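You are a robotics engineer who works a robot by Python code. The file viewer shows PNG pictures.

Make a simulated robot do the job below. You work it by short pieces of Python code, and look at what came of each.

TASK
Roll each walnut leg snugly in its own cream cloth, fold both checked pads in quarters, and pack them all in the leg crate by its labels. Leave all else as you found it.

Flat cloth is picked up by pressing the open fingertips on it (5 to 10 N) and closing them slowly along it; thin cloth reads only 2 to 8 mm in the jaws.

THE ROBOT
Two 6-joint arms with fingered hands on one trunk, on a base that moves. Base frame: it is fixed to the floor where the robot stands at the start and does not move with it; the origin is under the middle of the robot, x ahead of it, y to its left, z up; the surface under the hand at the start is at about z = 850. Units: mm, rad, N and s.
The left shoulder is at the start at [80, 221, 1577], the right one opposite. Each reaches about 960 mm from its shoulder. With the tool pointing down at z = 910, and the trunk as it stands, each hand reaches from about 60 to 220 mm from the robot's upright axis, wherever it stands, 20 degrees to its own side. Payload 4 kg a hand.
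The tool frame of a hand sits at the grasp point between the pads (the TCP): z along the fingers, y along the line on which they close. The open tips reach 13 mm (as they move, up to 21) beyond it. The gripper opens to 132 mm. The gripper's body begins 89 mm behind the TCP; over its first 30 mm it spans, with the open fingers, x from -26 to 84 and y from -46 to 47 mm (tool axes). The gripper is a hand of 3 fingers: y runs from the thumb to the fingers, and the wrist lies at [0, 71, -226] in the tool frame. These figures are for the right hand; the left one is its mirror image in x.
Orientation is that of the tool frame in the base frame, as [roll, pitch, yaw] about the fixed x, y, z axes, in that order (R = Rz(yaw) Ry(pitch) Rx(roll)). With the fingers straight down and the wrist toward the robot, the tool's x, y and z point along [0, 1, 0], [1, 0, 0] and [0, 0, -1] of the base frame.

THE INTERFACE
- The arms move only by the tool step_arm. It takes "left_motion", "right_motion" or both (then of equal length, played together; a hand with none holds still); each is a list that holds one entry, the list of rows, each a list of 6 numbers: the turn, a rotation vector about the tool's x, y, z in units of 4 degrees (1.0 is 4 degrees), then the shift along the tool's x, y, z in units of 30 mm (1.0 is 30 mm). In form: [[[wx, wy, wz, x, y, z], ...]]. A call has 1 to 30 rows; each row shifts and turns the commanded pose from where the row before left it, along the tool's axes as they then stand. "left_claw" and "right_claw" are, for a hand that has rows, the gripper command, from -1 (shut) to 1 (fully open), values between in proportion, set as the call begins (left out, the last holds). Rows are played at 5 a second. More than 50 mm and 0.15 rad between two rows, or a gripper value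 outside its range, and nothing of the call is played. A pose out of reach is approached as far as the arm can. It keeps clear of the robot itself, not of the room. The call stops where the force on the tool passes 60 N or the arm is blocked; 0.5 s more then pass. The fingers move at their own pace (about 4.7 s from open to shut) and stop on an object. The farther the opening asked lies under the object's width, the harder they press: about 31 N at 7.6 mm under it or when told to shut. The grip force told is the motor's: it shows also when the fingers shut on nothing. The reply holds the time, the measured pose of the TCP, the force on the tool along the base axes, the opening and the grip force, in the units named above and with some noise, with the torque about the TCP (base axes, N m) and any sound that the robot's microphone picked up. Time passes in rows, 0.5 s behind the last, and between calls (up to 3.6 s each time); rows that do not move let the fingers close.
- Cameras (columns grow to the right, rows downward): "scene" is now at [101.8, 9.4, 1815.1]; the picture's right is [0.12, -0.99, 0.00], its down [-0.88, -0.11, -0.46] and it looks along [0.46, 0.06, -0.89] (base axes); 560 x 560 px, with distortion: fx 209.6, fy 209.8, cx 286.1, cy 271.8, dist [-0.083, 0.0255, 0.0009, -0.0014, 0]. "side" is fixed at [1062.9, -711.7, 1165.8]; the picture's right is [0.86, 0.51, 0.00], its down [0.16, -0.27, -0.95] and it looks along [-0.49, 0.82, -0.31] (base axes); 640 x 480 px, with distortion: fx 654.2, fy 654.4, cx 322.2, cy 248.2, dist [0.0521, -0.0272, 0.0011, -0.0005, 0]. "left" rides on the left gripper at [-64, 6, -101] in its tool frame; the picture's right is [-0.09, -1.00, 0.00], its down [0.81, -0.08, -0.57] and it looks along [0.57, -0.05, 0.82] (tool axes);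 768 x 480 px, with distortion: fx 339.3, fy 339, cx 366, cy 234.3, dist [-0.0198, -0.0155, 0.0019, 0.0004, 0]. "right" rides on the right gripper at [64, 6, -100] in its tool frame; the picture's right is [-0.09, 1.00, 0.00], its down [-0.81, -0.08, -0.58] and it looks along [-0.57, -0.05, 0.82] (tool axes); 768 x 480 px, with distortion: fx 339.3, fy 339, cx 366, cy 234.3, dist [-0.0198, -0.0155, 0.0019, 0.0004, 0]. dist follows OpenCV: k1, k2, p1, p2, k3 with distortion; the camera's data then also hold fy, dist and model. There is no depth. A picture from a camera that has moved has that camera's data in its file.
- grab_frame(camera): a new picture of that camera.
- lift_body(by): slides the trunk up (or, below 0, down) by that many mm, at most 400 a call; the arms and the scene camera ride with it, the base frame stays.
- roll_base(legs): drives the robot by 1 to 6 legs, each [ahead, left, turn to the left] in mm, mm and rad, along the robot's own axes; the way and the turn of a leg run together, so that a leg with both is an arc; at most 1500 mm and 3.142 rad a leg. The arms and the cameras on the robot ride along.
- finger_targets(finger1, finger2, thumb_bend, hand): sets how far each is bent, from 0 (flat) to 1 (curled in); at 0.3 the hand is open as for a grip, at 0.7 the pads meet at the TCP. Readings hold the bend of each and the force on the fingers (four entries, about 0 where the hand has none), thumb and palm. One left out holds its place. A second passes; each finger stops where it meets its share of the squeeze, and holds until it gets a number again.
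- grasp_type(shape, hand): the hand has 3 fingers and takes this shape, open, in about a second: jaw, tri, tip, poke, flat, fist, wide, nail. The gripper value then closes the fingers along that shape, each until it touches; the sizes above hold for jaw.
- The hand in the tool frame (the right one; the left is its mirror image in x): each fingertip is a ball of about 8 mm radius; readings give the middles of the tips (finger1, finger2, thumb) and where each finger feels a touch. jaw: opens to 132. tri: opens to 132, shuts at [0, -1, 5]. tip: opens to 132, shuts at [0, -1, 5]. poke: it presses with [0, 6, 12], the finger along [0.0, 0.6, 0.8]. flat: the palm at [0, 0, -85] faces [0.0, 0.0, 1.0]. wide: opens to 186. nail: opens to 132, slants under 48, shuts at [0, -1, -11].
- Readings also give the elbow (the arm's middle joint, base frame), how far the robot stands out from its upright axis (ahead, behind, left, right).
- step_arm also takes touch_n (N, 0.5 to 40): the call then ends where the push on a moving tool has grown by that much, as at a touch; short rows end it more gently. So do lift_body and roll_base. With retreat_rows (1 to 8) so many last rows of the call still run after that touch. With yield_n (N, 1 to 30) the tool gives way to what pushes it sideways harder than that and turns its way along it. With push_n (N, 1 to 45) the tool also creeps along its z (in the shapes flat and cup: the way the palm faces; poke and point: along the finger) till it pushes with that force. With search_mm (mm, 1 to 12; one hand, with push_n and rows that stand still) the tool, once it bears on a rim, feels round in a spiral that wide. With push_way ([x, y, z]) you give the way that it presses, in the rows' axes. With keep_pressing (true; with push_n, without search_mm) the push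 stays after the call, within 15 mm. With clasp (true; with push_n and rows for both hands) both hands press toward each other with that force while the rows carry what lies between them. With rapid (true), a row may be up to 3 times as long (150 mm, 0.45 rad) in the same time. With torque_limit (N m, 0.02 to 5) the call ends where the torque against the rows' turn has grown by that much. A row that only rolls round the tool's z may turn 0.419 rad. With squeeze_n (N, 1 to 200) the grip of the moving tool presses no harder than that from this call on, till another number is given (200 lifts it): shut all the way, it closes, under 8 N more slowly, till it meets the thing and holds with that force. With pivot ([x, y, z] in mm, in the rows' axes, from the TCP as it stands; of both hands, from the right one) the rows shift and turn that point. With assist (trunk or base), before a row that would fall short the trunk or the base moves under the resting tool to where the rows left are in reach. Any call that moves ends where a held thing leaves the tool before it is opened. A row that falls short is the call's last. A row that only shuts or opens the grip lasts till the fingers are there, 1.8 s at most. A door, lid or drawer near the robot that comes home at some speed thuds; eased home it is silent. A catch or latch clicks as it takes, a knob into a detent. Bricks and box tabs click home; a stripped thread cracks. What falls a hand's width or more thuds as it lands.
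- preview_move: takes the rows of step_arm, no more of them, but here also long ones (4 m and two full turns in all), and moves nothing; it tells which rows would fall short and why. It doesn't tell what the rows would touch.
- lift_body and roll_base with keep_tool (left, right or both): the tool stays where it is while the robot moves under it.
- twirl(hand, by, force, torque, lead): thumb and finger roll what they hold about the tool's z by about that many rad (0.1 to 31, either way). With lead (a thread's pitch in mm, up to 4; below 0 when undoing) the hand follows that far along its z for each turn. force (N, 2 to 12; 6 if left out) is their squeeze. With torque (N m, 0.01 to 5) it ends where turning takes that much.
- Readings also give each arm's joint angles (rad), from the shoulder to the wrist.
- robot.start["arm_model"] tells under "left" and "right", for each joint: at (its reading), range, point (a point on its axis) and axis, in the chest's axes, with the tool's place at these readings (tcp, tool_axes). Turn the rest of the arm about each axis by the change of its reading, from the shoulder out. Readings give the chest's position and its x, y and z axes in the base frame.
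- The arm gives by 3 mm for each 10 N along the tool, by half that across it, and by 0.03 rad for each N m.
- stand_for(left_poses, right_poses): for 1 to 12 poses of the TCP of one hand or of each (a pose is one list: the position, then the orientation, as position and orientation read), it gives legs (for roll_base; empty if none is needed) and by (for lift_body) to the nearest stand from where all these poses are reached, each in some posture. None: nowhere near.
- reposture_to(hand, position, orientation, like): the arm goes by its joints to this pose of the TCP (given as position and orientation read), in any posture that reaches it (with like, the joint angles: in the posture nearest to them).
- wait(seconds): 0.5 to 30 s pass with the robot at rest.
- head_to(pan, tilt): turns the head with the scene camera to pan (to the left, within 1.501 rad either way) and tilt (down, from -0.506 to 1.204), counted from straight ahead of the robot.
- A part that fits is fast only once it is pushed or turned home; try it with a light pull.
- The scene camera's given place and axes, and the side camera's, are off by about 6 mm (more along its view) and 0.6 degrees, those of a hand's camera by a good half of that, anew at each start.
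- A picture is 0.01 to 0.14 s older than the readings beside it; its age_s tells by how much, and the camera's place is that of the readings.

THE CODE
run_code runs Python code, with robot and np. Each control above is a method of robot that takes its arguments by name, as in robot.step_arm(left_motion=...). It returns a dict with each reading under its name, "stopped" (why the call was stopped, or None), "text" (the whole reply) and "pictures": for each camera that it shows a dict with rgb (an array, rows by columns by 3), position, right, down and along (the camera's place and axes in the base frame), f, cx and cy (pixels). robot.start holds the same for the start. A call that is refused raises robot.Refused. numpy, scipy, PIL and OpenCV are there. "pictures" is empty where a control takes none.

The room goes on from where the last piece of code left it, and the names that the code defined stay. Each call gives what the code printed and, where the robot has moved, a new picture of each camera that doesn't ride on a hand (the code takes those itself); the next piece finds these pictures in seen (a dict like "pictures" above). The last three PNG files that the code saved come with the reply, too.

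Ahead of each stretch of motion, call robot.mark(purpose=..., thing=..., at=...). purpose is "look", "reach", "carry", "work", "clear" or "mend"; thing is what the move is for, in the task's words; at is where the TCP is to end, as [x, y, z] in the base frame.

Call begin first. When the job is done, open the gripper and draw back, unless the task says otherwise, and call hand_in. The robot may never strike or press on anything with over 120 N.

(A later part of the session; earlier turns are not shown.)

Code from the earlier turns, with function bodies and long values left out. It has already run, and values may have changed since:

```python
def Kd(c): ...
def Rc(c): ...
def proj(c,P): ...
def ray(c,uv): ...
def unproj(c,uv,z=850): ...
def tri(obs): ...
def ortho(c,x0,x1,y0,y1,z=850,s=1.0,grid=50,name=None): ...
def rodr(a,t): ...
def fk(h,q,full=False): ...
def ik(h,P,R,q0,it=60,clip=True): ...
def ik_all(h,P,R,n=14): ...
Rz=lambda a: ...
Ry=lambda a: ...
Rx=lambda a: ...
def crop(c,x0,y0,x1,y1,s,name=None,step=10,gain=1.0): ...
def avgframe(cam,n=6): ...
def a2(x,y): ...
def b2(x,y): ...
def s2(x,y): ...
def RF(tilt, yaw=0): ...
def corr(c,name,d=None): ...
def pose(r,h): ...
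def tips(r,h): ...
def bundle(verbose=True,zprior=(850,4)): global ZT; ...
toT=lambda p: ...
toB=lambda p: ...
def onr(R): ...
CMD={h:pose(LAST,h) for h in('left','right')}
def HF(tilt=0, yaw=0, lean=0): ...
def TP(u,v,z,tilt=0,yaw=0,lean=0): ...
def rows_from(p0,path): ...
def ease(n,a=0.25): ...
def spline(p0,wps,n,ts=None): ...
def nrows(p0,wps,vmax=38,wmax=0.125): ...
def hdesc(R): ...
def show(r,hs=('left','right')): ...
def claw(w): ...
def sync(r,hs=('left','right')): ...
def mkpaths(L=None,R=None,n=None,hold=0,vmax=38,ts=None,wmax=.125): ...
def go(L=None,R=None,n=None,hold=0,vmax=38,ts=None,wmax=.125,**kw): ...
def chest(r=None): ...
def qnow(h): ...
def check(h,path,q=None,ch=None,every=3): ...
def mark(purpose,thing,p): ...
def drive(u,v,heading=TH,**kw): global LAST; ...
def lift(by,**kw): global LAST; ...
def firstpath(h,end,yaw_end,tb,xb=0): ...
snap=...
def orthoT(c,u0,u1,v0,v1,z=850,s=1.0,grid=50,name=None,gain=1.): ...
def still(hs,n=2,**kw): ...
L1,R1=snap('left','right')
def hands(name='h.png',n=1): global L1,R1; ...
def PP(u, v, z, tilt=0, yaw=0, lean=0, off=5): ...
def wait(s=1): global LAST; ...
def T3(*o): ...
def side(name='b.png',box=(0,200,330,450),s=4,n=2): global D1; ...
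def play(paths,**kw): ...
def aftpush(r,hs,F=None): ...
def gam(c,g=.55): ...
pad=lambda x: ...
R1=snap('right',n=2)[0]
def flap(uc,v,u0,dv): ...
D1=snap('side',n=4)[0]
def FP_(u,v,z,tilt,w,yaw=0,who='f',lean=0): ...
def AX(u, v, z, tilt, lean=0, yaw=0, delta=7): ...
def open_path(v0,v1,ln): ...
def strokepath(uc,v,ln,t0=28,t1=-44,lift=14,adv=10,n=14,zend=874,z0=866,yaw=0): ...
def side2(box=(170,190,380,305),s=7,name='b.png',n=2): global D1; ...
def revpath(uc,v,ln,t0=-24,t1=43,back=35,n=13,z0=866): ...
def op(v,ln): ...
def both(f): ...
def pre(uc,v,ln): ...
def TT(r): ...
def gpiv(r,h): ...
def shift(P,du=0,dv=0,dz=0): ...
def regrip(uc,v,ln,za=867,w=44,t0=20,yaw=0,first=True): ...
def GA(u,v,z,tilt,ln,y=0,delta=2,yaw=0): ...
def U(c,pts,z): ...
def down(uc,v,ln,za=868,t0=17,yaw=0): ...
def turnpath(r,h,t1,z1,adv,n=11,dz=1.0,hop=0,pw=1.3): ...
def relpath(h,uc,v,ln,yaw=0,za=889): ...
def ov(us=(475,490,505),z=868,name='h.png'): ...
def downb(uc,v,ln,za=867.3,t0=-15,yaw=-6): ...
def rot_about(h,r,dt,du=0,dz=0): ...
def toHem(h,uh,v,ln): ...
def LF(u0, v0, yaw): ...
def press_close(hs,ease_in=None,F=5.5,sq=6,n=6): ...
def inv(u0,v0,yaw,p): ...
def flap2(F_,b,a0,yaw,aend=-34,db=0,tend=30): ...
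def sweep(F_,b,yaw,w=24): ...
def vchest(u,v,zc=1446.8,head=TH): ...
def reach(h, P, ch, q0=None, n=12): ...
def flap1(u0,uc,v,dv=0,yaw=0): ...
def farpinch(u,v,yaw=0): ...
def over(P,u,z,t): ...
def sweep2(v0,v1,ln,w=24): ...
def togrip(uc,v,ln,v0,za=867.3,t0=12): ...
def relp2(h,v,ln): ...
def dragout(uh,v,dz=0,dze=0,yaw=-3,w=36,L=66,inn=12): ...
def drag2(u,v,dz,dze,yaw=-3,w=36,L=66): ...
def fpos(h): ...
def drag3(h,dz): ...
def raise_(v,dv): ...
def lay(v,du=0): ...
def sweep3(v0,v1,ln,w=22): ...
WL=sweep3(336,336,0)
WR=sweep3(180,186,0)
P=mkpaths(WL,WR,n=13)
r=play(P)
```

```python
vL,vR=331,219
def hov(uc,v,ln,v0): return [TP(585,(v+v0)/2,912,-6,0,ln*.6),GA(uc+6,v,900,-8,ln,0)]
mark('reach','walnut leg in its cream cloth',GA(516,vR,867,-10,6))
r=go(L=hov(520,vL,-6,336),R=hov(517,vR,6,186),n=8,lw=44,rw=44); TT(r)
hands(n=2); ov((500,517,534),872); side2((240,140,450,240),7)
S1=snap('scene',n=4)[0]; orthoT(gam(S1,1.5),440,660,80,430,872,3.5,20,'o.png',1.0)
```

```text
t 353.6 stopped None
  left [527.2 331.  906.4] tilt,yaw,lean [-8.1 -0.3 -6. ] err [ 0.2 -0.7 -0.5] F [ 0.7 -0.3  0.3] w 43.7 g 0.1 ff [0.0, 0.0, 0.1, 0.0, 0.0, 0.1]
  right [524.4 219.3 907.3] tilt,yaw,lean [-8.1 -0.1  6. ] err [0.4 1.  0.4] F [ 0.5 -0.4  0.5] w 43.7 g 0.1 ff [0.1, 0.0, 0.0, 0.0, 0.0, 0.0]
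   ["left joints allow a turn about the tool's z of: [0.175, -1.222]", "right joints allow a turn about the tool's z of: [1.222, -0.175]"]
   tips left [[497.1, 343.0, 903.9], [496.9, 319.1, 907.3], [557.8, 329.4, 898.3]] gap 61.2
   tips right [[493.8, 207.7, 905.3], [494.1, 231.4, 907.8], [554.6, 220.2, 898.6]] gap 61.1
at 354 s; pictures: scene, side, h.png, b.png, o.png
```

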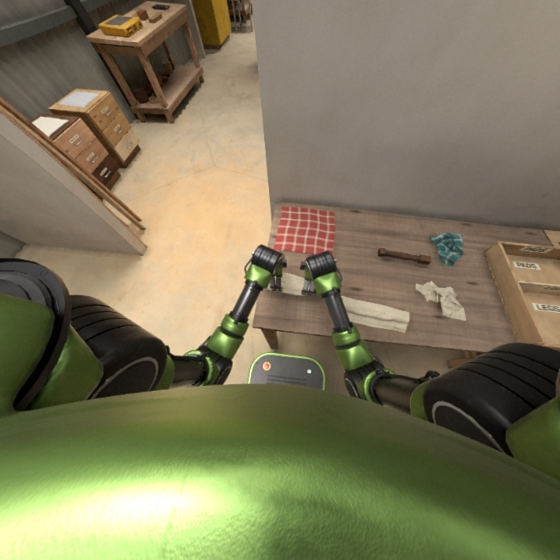

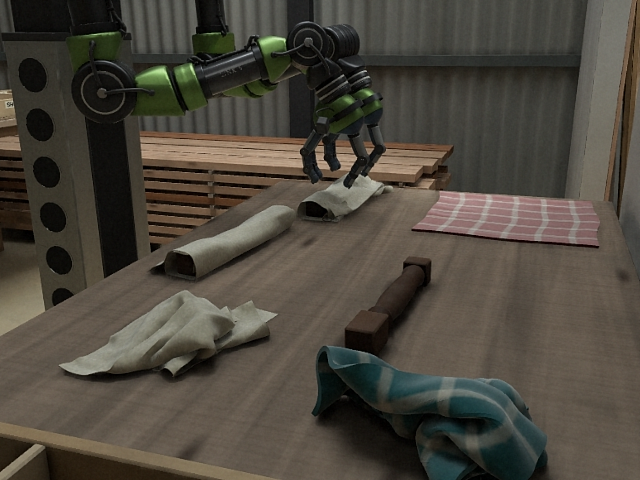

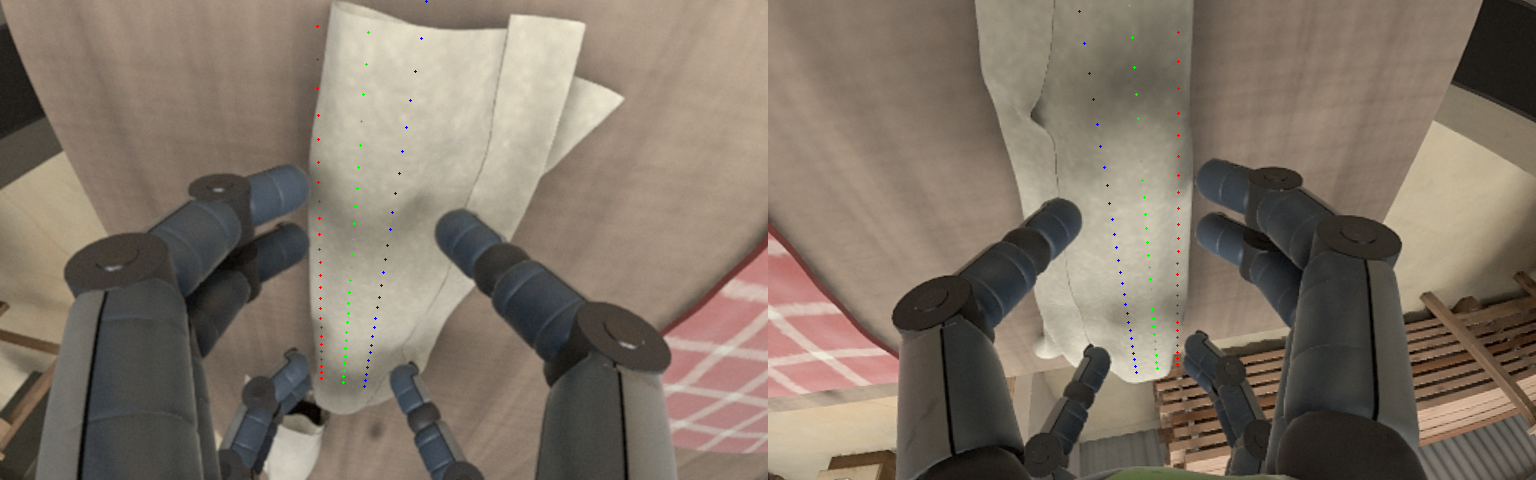

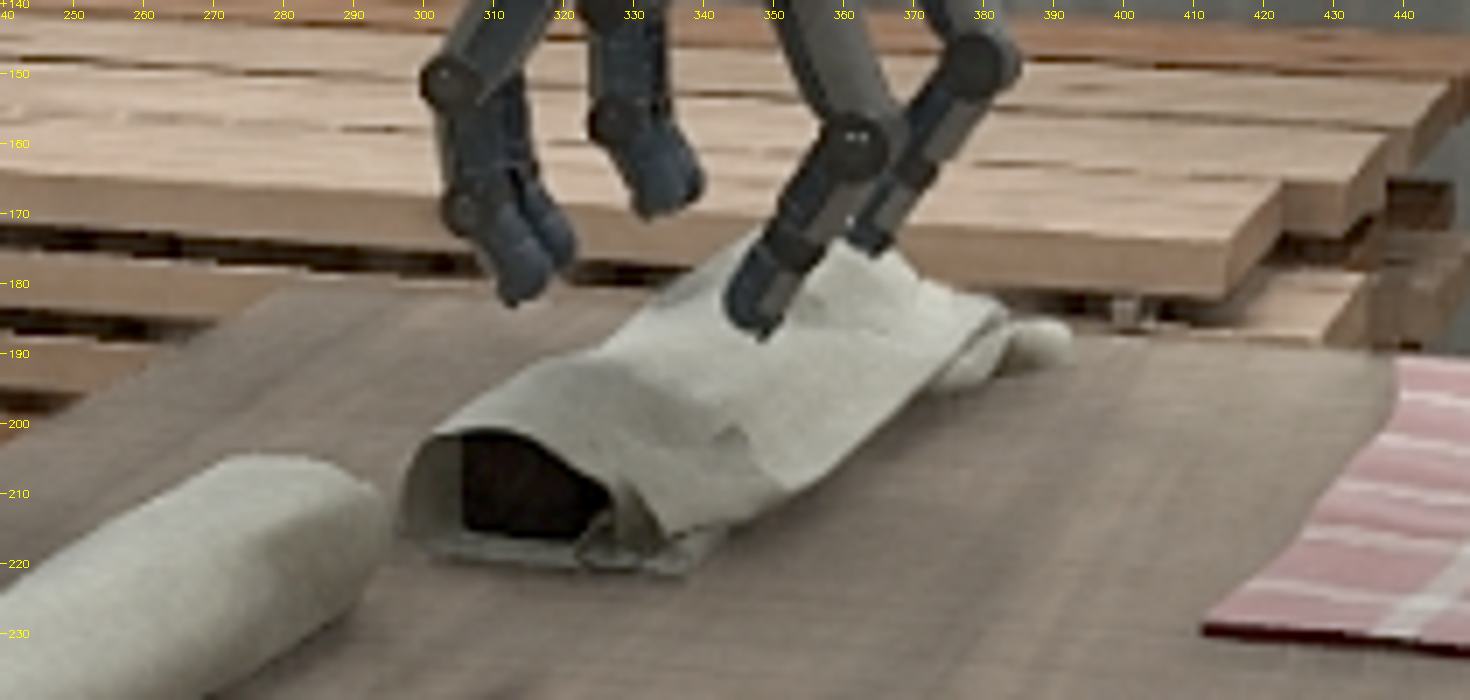

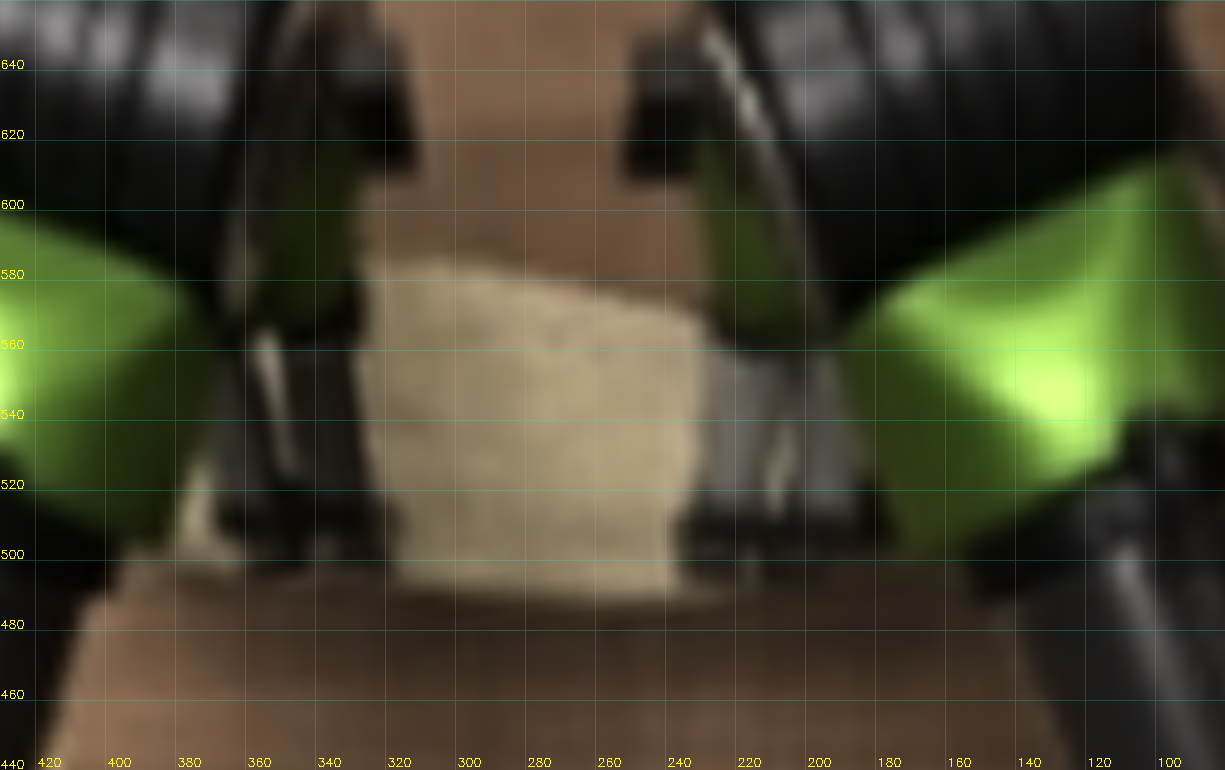

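```python
def atv(c,uv,v):
    a=toT(unproj(c,[uv],850)[0]); o=toT(c['position']); t=(v-o[1])/(a[1]-o[1]); return (o+t*(a-o)).round(1)
print(atv(D1,(348,171),385),atv(D1,(362,171),385),atv(D1,(306,202),142),atv(D1,(322,216.5),142))
uL,uR=524.5,519
def downb(uc,v,ln,za=867.3,t0=-10,yaw=-2): return [GA(uc+1,v,za+15,-9,ln,-1,yaw=yaw),GA(uc,v,za,t0,ln,-2,delta=1.5,yaw=yaw)]
r=go(L=downb(uL,vL,-6),R=downb(uR,vR,6),n=6,hold=1); TT(r)
mark('work','roll the walnut leg in its cloth',CMD['right'])
if max(abs(r['left_wrist_force'][2]),abs(r['right_wrist_force'][2]))<9:
    r=still(['left','right'],2,lw=0,rw=0,squeeze_n=13); TT(r)
print(r['left_fingertips'],r['right_fingertips'])
hands(); side2((240,140,450,240),7)
```

```text
[508.6 385.  885.3] [539.  385.  886.9] [500.  142.  876.7] [529.7 142.  852.3]
t 355.1 stopped None
  left [523.9 331.4 873.8] tilt,yaw,lean [-10.   -2.   -5.9] err [ 0.2 -0.3 -0.2] F [ 0.1 -0.5  0.5] w 43.7 g 0.0 ff [0.0, 0.1, 0.1, 0.0, 0.0, 0.1]
  right [518.3 219.2 874.3] tilt,yaw,lean [-9.9 -1.8  6.1] err [0.2 0.9 0.3] F [ 0.5 -0.8  1.1] w 43.7 g 0.0 ff [0.1, 0.1, 0.0, 0.1, 0.0, 0.1]
   ["left joints allow a turn about the tool's z of: [0.175, -1.396]", "right joints allow a turn about the tool's z of: [1.222, -0.175]"]
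   tips left [[494.2, 344.4, 872.3], [493.3, 320.5, 875.7], [554.2, 328.8, 864.7]] gap 61.2
   tips right [[487.4, 208.4, 873.3], [488.4, 232.2, 875.8], [548.2, 219.4, 864.7]] gap 61.1
t 357.3 stopped None
  left [523.9 331.4 874.1] tilt,yaw,lean [-10.   -2.1  -5.9] err [ 0.2 -0.3  0.1] F [-0.  -0.1  1. ] w 25.5 g 12.5 ff [0.6, 0.2, 0.0, 0.1, 3.4, 0.0]
  right [518.2 219.2 874.6] tilt,yaw,lean [-9.9 -1.8  6.1] err [0.1 0.9 0.6] F [ 0.2 -0.7  1.2] w 26.5 g 12.3 ff [0.4, 0.1, 0.1, 0.1, 0.6, 0.0]
   ['left_mean force: [0.26, -0.06, 0.91]', 'left_touch: [[-12.0, 12.4, 6.9], -, [0.1, -16.9, 4.7]]', 'right_mean force: [0.49, -0.78, 1.23]', 'right_touch: [[11.8, 11.9, 6.4], -, [-0.5, -18.3, 5.0]]', "left joints allow a turn about the tool's z of: [0.175, -1.396]", "right joints allow a turn about the tool's z of: [1.222, -0.175]"]
   tips left [[504.3, 343.7, 869.5], [503.8, 319.4, 873.3], [548.1, 329.8, 865.9]] gap 44.3
   tips right [[497.6, 208.7, 870.3], [498.2, 231.9, 873.1], [544.4, 218.9, 866.1]] gap 46.7
[[-11.9, 19.1, 6.8], [12.6, 18.9, 5.5], [-0.1, -25.3, 3.9]] [[11.6, 19.4, 6.5], [-11.8, 19.6, 6.2], [0.4, -27.2, 3.9]]
at 357 s; pictures: scene, side, h.png, b.png
```

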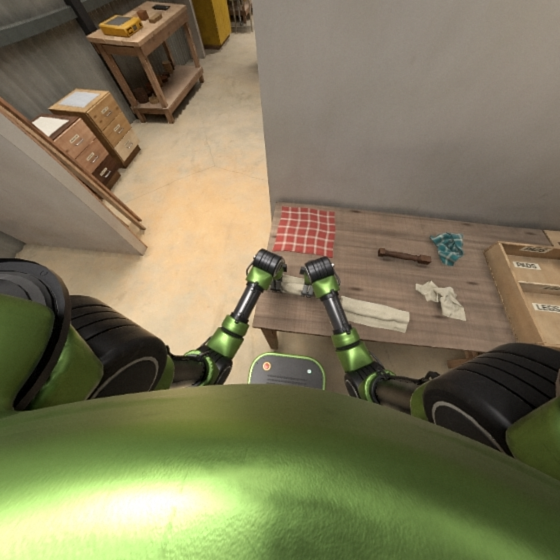

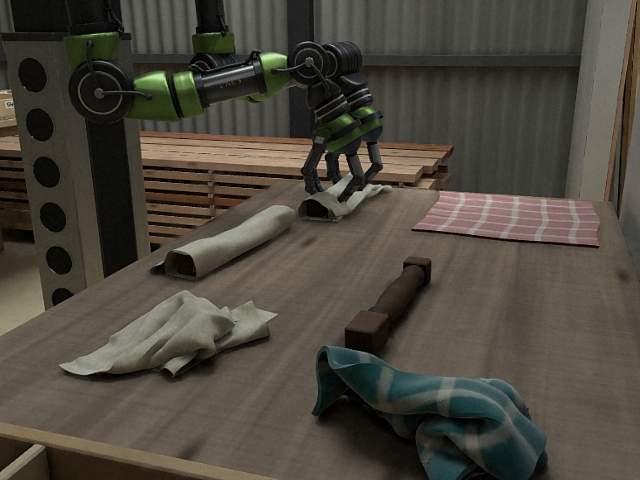

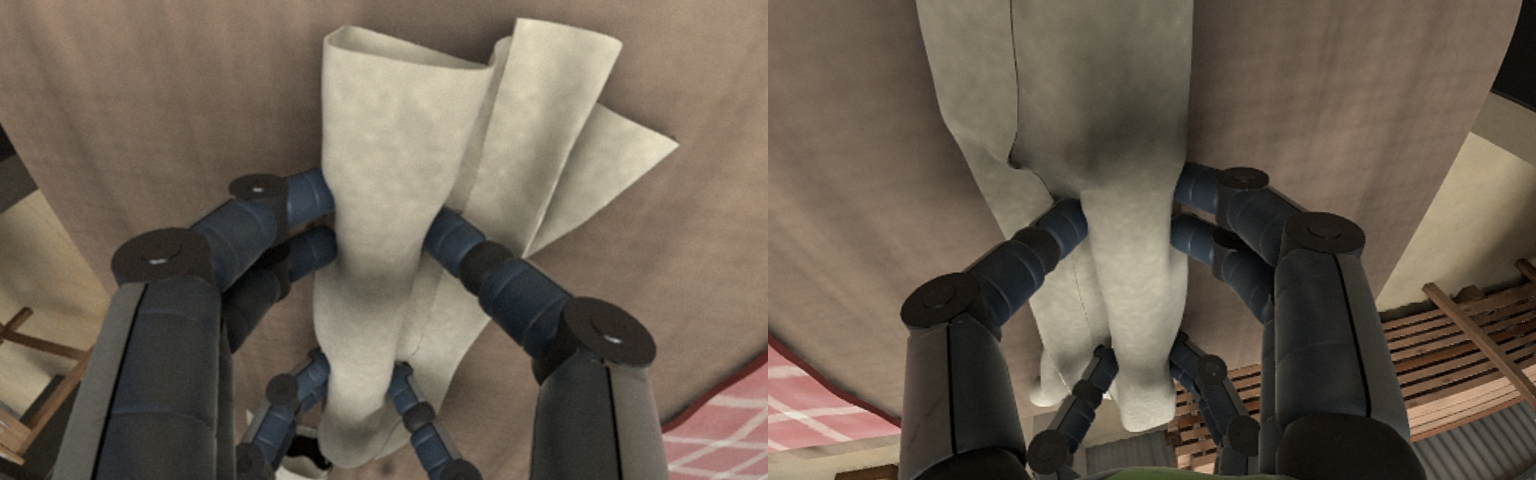

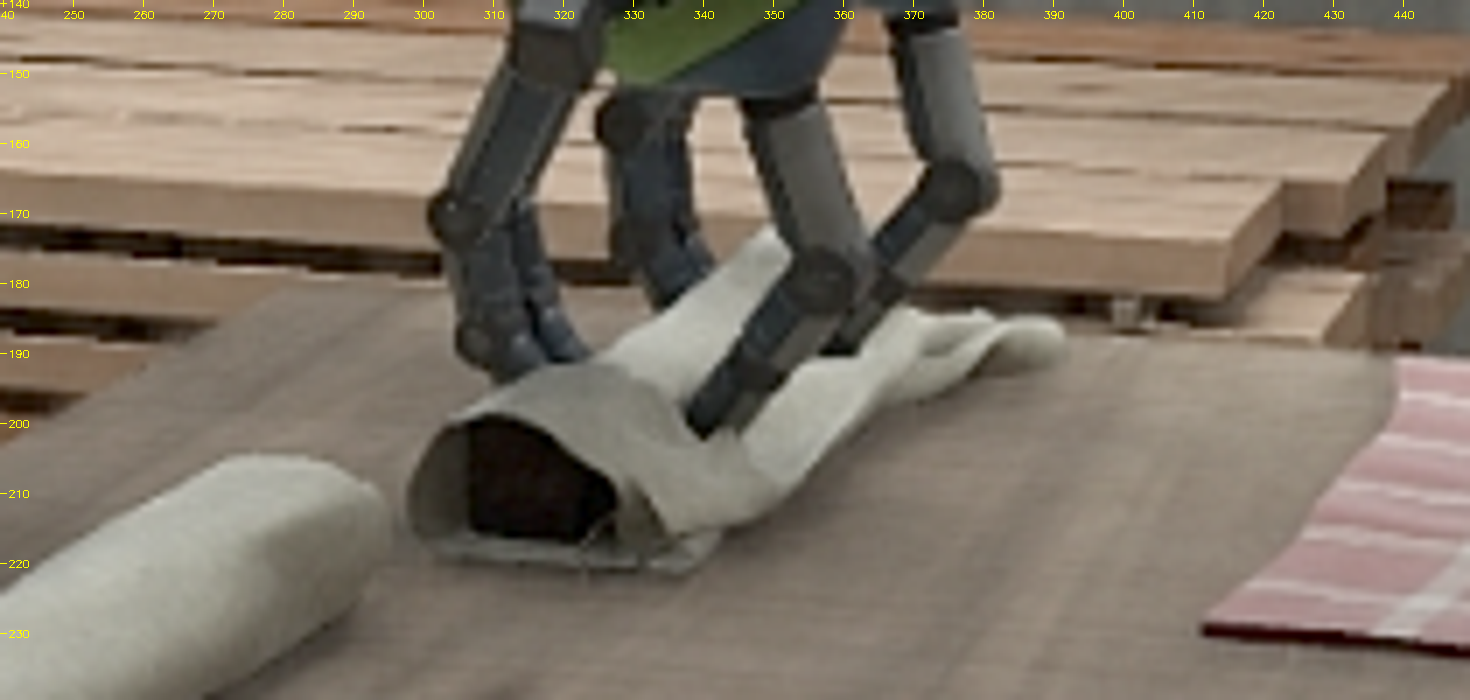

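```python
def axpath(r,h,pts,dz=1.0):
    p,R=CMD[h]; piv=gpiv(r,h)+[0,0,dz]; a0=toT(p+R@piv); t0,yw,l0=hdesc(R); out=[]
    for du,z,t in pts:
        Rn=HF(t,yw,l0); out.append((toB([a0[0]+du,a0[1],z])-Rn@piv,Rn))
    print(h,a0.round(1)); return out
pts=[(0,890,-3),(12,935,12),(25,975,25)]
WL,WR=axpath(r,'left',pts),axpath(r,'right',pts)
P=mkpaths(WL,WR,n=13)
for h in P: check(h,P[h],every=20)
r=play(P); TT(r)
hands(); side2((240,90,450,240),6)
```

```text
left [525.7 331.  867.6]
right [520.9 218.9 867.3]
left 0 [-0.34 -0.07  1.86 -0.07 -1.25 -2.8 ]  dq 0.01
left 12 [-0.48 -0.31  2.2  -0.48 -0.86 -2.52]  dq 0.02
right 0 [-0.46 -0.04  1.83 -0.17 -1.27 -2.61]  dq 0.01
right 12 [-0.66 -0.24  2.15 -0.7  -1.   -2.29]  dq 0.02
t 360.4 stopped None
  left [545.6 331.  978.9] tilt,yaw,lean [25.2 -2.  -6. ] err [ 0.3 -0.6 -0.2] F [-0.7  0.1 -2.3] w 25.5 g 12.8 ff [0.3, 0.3, 0.1, 0.0, 3.5, 0.0]
  right [540.4 220.2 979.3] tilt,yaw,lean [25.2 -1.8  6. ] err [0.6 1.5 0.4] F [ 0.7 -1.7 -0.2] w 26.5 g 12.9 ff [0.5, 0.1, 0.1, 0.0, 0.7, 0.0]
   ['left_touch: [[-11.1, 11.4, 7.4], -, [-0.3, -17.4, 3.7]]', 'right_touch: [[10.8, 11.1, 5.7], -, [0.9, -19.0, 3.8]]', "left joints allow a turn about the tool's z of: [0.175, -1.571]", "right joints allow a turn about the tool's z of: [1.396, -0.349]"]
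   tips left [[532.5, 342.0, 964.0], [530.4, 317.7, 967.3], [570.2, 331.0, 986.1]] gap 43.8
   tips right [[526.9, 210.3, 965.2], [525.7, 233.9, 966.7], [566.6, 218.2, 987.2]] gap 45.7
at 360 s; pictures: scene, side, h.png, b.png
```

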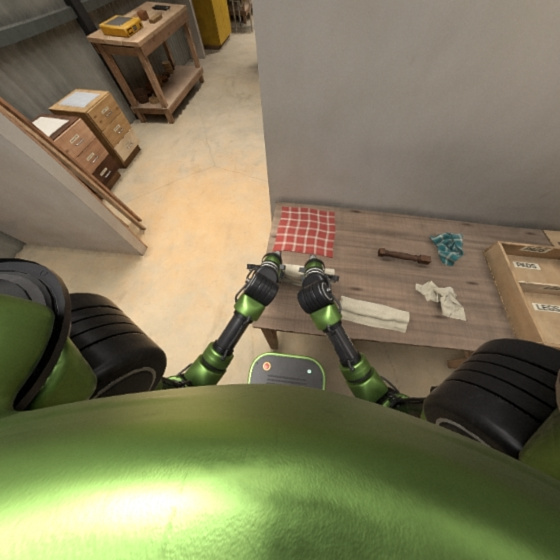

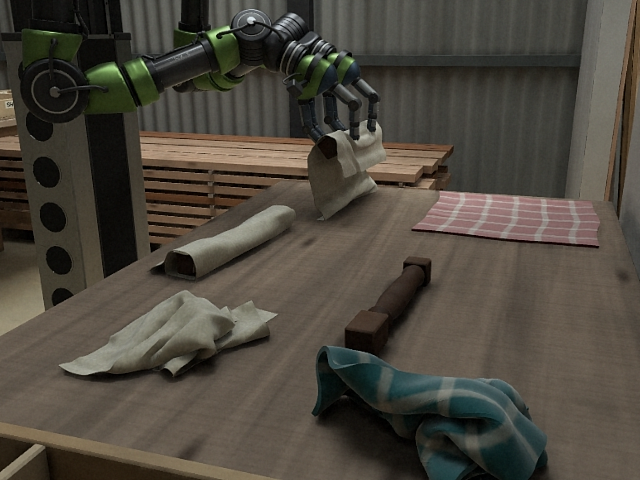

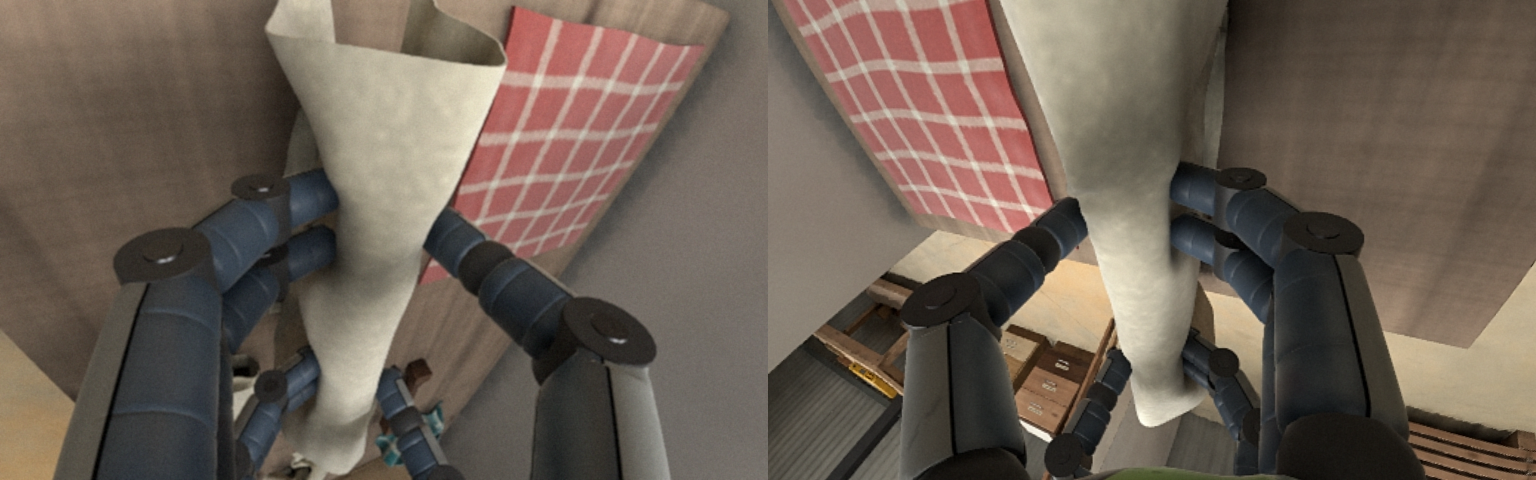

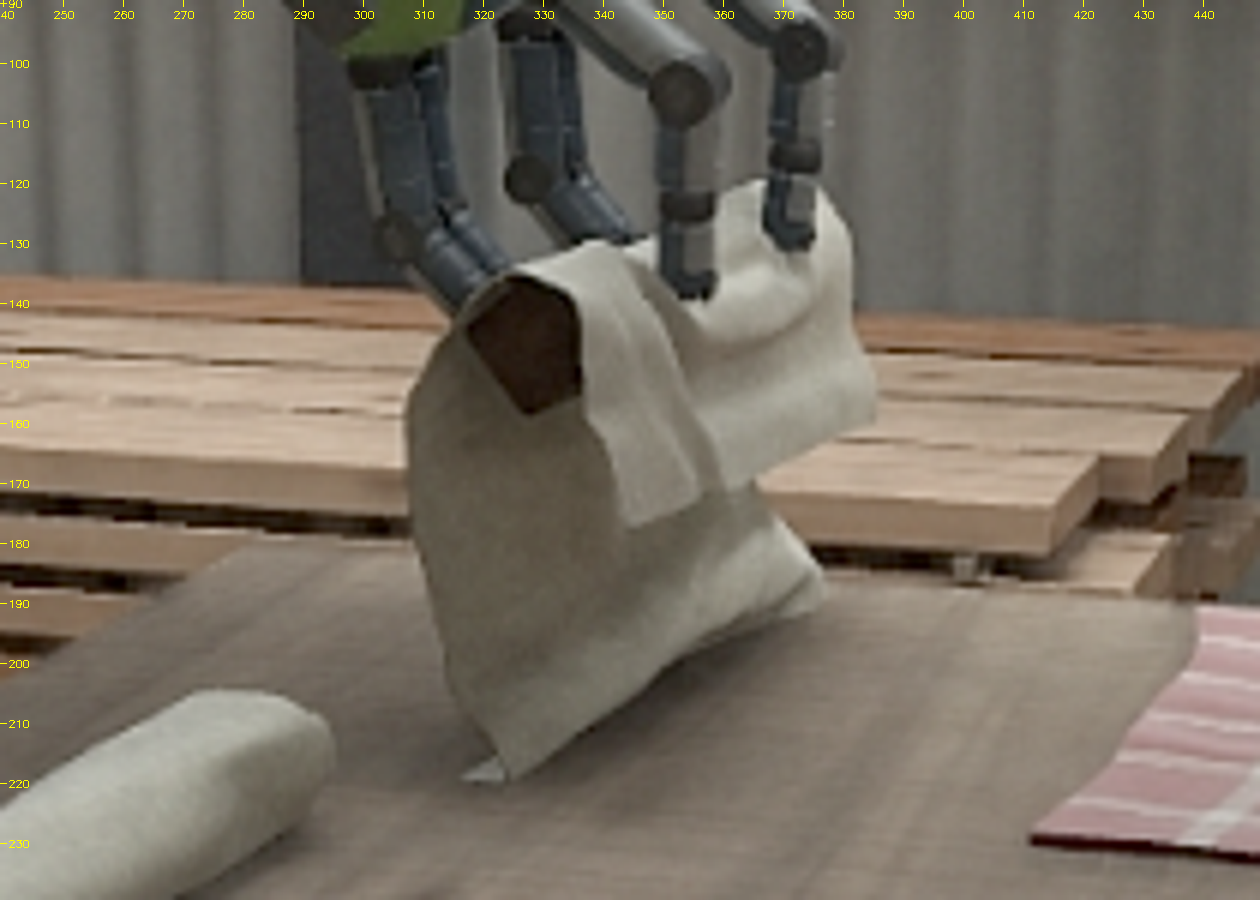

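```python
pts=[(25,998,28),(46,1003,30),(36,986,32),(5,975,35),(-45,925,41),(-80,890,45),(-92,879,45.5)]
WL,WR=axpath(r,'left',pts),axpath(r,'right',pts)
P=mkpaths(WL,WR,n=24)
for h in P: check(h,P[h],every=20)
r=play(P); TT(r)
hands(); side2((220,140,430,240),7)
```

```text
left [551.  331.  975.1]
right [546.3 218.9 975.3]
left 0 [-0.48 -0.3   2.21 -0.48 -0.86 -2.52]  dq 0.02
left 20 [-0.91 -0.56  1.91 -1.64 -0.87 -1.25]  dq 0.04
left 23 [-0.97 -0.57  1.88 -1.66 -0.93 -1.21]  dq 0.01
right 0 [-0.65 -0.24  2.15 -0.7  -1.   -2.29]  dq 0.01
right 20 [-1.1  -0.45  1.85 -1.55 -1.12 -1.32]  dq 0.04
right 23 [-1.15 -0.45  1.82 -1.57 -1.17 -1.28]  dq 0.01
t 365.7 stopped None
  left [451.9 330.6 880.3] tilt,yaw,lean [45.6 -2.1 -5.8] err [-0.4 -0.8 -0.5] F [-0.7  1.6 -2.9] w 25.5 g 13.4 ff [0.2, 0.3, 0.0, 0.1, 3.5, 0.0]
  right [447.1 220.7 880.3] tilt,yaw,lean [45.5 -1.9  6.2] err [0.1 1.7 0.2] F [ 0.7 -3.3  0.6] w 26.8 g 13.0 ff [0.3, 0.1, 0.1, 0.1, 0.7, 0.0]
   ['left_touch: [[-11.1, 10.5, 6.5], -, [-0.1, -18.4, 4.1]]', 'right_touch: [[10.9, 9.7, 5.8], -, [1.2, -18.9, 3.8]]', "left joints allow a turn about the tool's z of: [0.698, -5.236]", "right joints allow a turn about the tool's z of: [0.873, -1.047]"]
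   tips left [[444.4, 341.1, 861.6], [440.9, 317.3, 864.1], [472.5, 331.6, 895.5]] gap 44.2
   tips right [[438.9, 211.0, 862.5], [437.4, 234.8, 863.3], [468.9, 217.8, 896.8]] gap 46.0
at 366 s; pictures: scene, side, h.png, b.png
```

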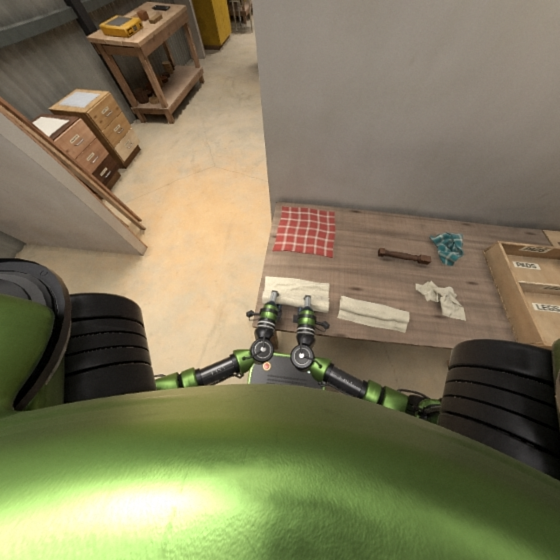

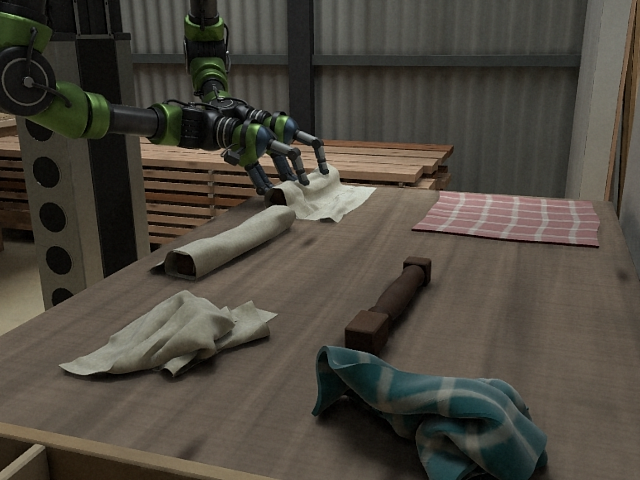

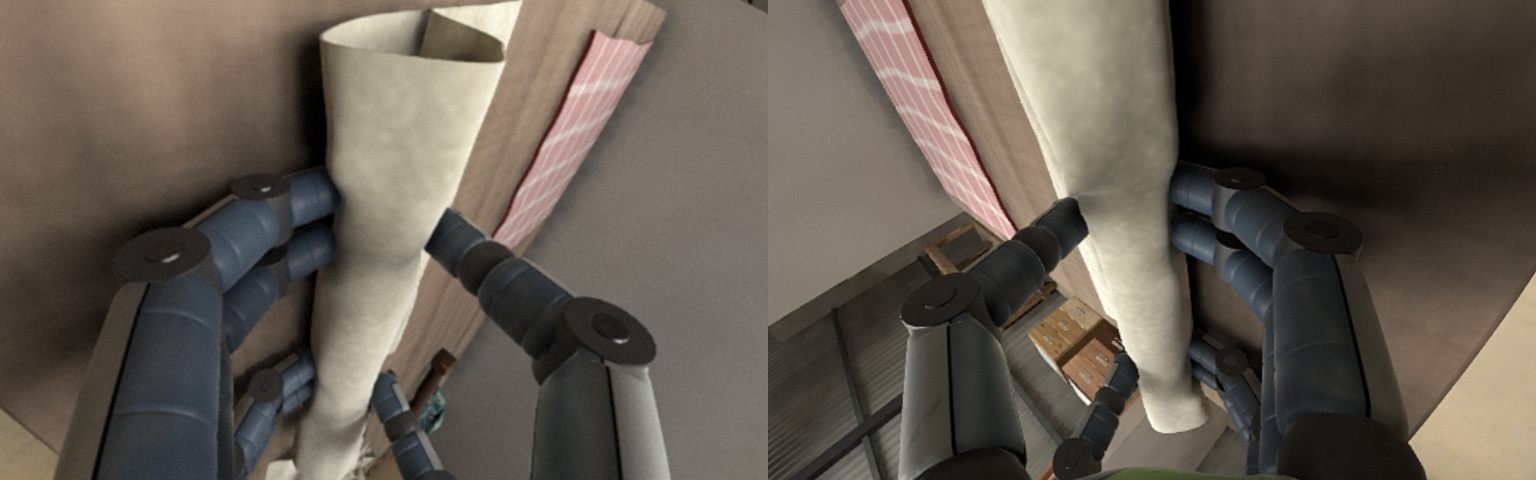

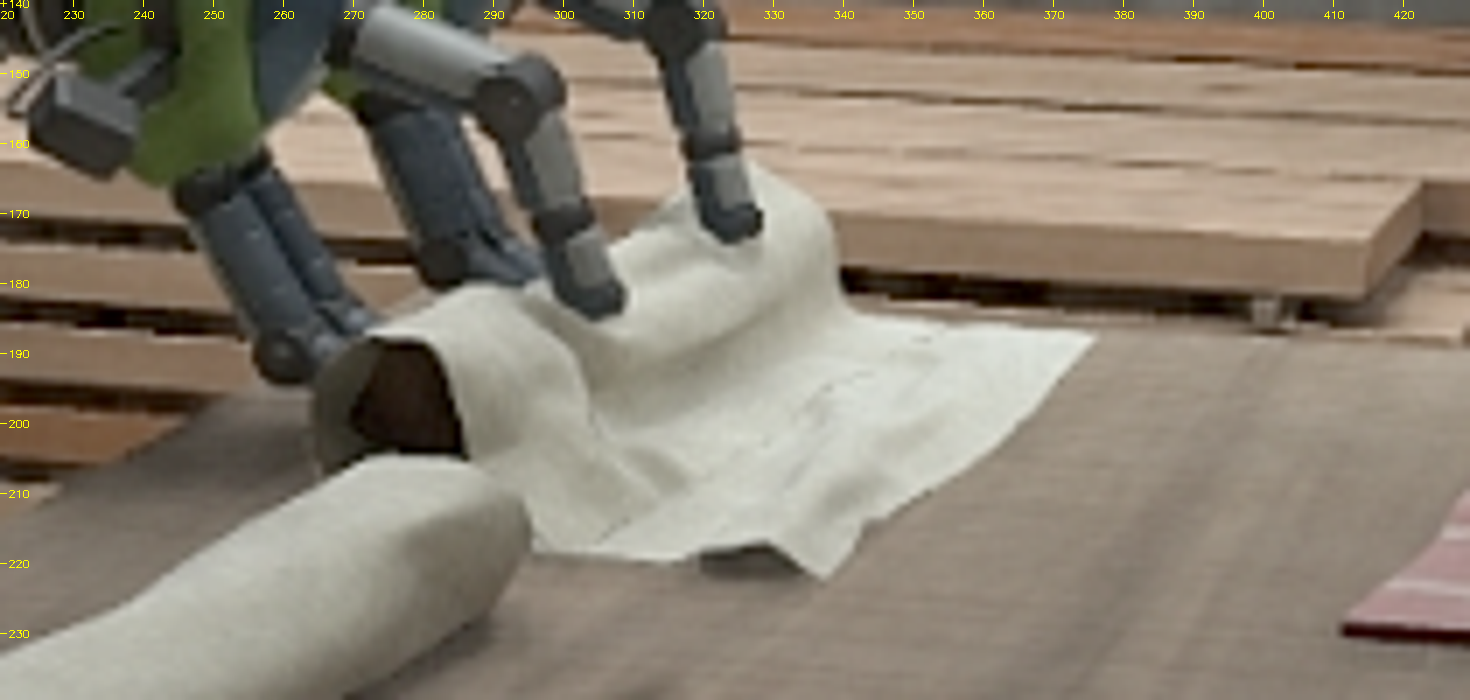

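```python
print(U(D1,[(337.5,222),(376,187.5),(306,216.5),(345,192)],852))
r=go(L=rot_about('left',r,-1.5,-2,-3.5),R=rot_about('right',r,-1.5,-2,-4.5),n=2); TT(r)
def relb(h,uc,v,ln,yaw=-2): return [shift(CMD[h],-5,0,4),shift(CMD[h],-13,0,11),GA(uc-5,v,893,22,ln,0,yaw=yaw),GA(uc,v,890,-5,ln,0,yaw=yaw)]
r=go(L=relb('left',445,vL,-6),R=relb('right',440,vR,6),n=11,lw=38,rw=38); TT(r)
hands(n=2); ov((425,442,459),872); side2((220,140,430,240),7)
```

```text
[[566.1, 116.5, 852.0], [568.0, 391.8, 852.0], [502.0, 135.1, 852.0], [516.6, 334.9, 852.0]]
t 366.5 stopped None
  left [449.5 330.6 876.9] tilt,yaw,lean [44.4 -2.2 -5.8] err [-0.8 -0.9 -0.5] F [-1.   0.9 -2.7] w 25.5 g 13.1 ff [0.4, 0.2, 0.1, 0.1, 3.6, 0.0]
  right [444.7 220.5 876.5] tilt,yaw,lean [44.4 -2.   6. ] err [-0.3  1.5  0.7] F [ 1.7 -2.5  3.4] w 26.8 g 12.7 ff [1.4, 0.1, 0.0, 0.1, 0.7, 0.0]
   ['left_touch: [[-11.0, 11.1, 6.5], -, [-0.3, -17.3, 4.6]]', 'right_touch: [[11.8, 39.3, -3.3], -, [1.4, -19.5, 3.6]]', "left joints allow a turn about the tool's z of: [0.698, -5.236]", "right joints allow a turn about the tool's z of: [4.887, -0.873]"]
   tips left [[441.7, 341.0, 858.4], [438.2, 317.3, 861.0], [470.4, 331.4, 891.7]] gap 44.2
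   tips right [[436.1, 210.8, 858.9], [434.7, 234.6, 859.7], [466.8, 217.7, 892.5]] gap 46.0
t 369.3 stopped None
  left [445.9 330.6 897.4] tilt,yaw,lean [-4.6 -2.1 -6.1] err [ 0.3 -1.1  0.5] F [0.8 0.4 1.7] w 38.2 g 0.1 ff [0.1, 0.1, 0.1, 0.0, 0.0, 0.0]
  right [441.2 219.6 898.1] tilt,yaw,lean [-4.6 -2.1  6.1] err [0.6 1.3 1.2] F [ 0.2 -0.6  2.6] w 38.5 g 0.1 ff [0.0, 0.1, 0.0, 0.0, 0.2, 0.1]
   ["left joints allow a turn about the tool's z of: [0.175, -1.222]", "right joints allow a turn about the tool's z of: [1.047, -0.349]"]
   tips left [[419.3, 342.8, 893.5], [417.8, 320.1, 896.0], [473.0, 328.8, 890.4]] gap 54.8
   tips right [[414.0, 208.8, 894.6], [414.9, 232.3, 896.3], [469.6, 219.1, 891.1]] gap 55.3
at 369 s; pictures: scene, side, h.png, b.png
```

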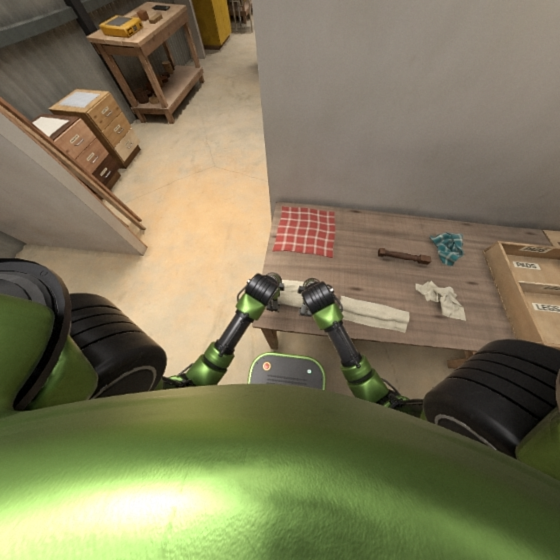

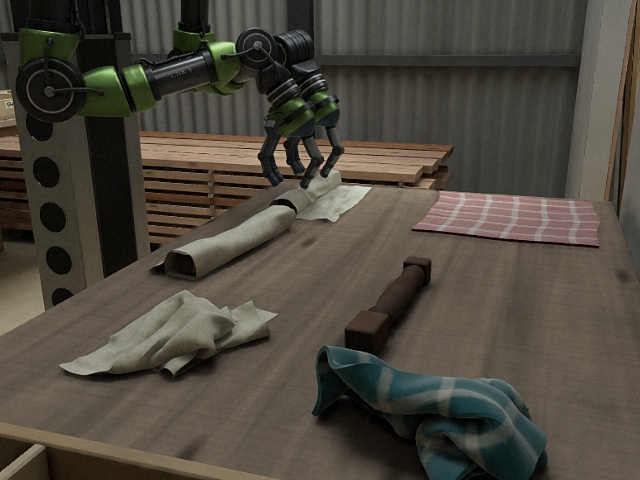

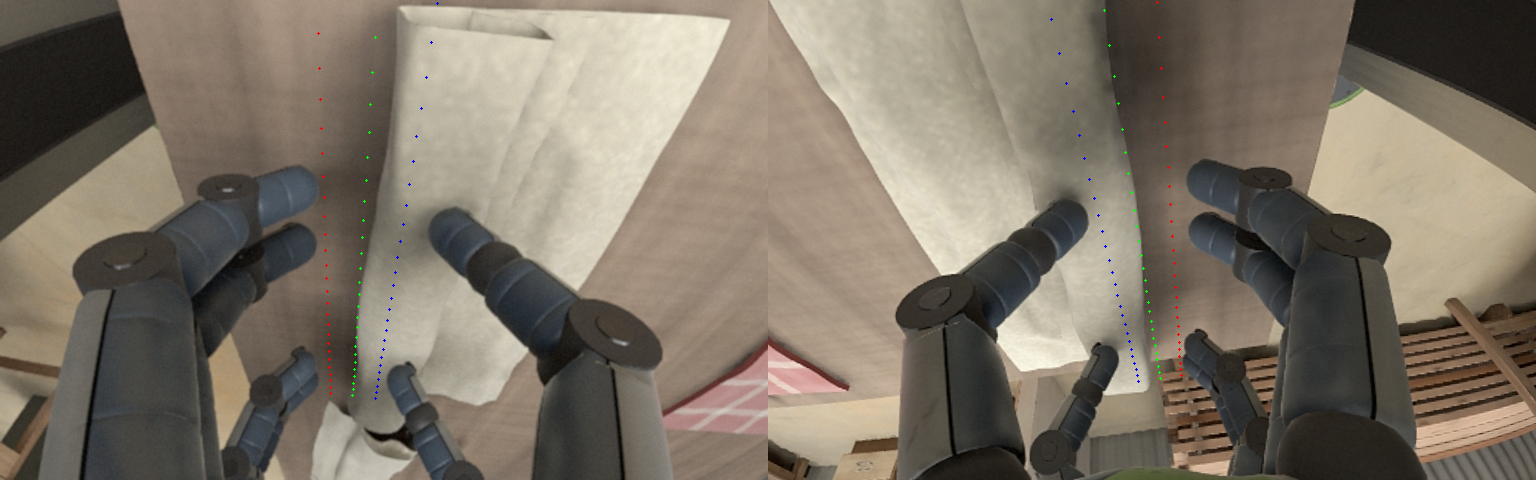

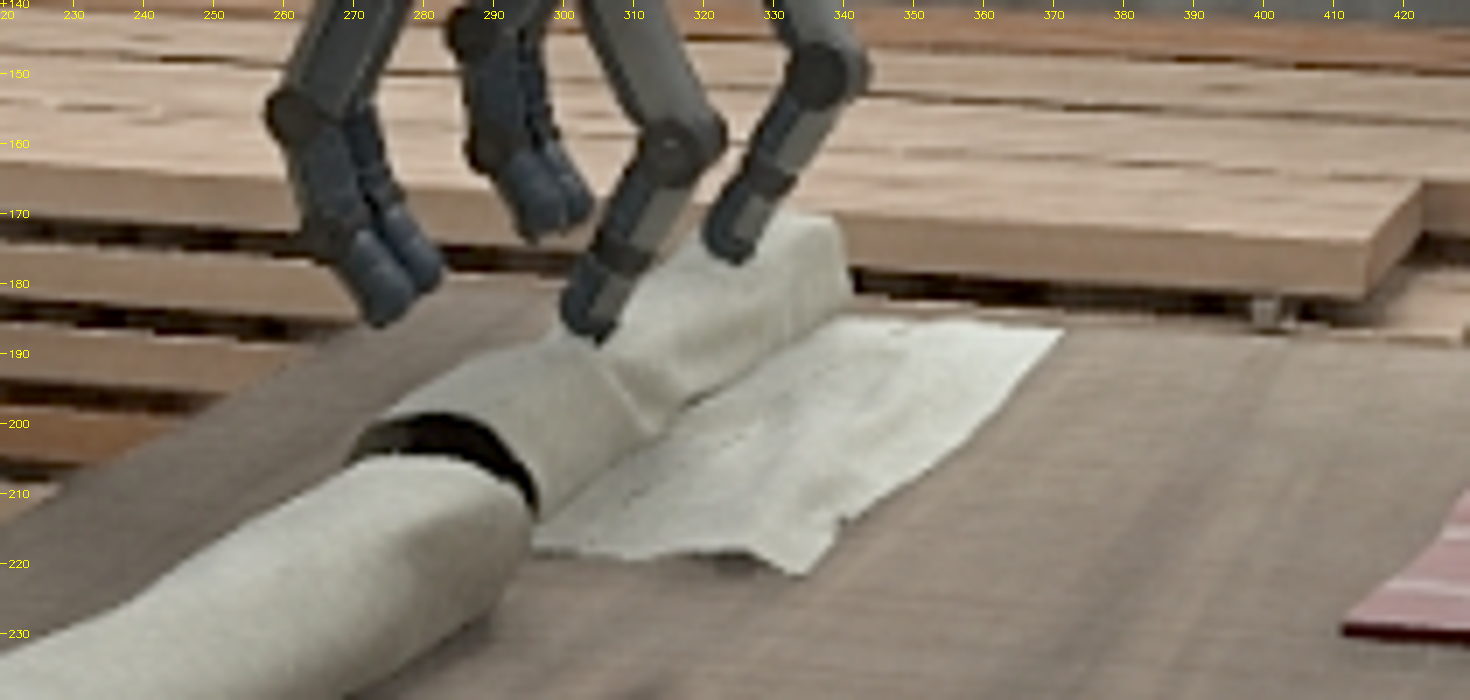

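```python
print([atv(D1,p,v).tolist() for p,v in[((271,204),122),((282,198.5),122),((289,201),122),((296,213),122),((338,171),395),((328,170),395),((333.5,221.5),118)]])
print('rear',U(L1,[(398,20),(385,160),(365,270)],868),U(R1,[(1105-768,10),(1125-768,150),(1143-768,270)],868))
crop(gam(L1,1.5),340,0,740,330,3,'a.png',20); crop(gam(R1,1.3),0,0,420,420,2.5,'c.png',20);
```

```text
[[441.1, 122.0, 873.8], [462.4, 122.0, 885.3], [475.5, 122.0, 881.7], [488.1, 122.0, 860.8], [483.7, 395.0, 882.0], [461.4, 395.0, 883.0], [558.4, 118.0, 851.9]]
rear [[448.3, 389.5, 868.0], [448.6, 342.5, 868.0], [444.0, 280.0, 868.0]] [[441.7, 155.3, 868.0], [442.1, 205.9, 868.0], [442.3, 280.6, 868.0]]
at 369 s; pictures: a.png, c.png
```

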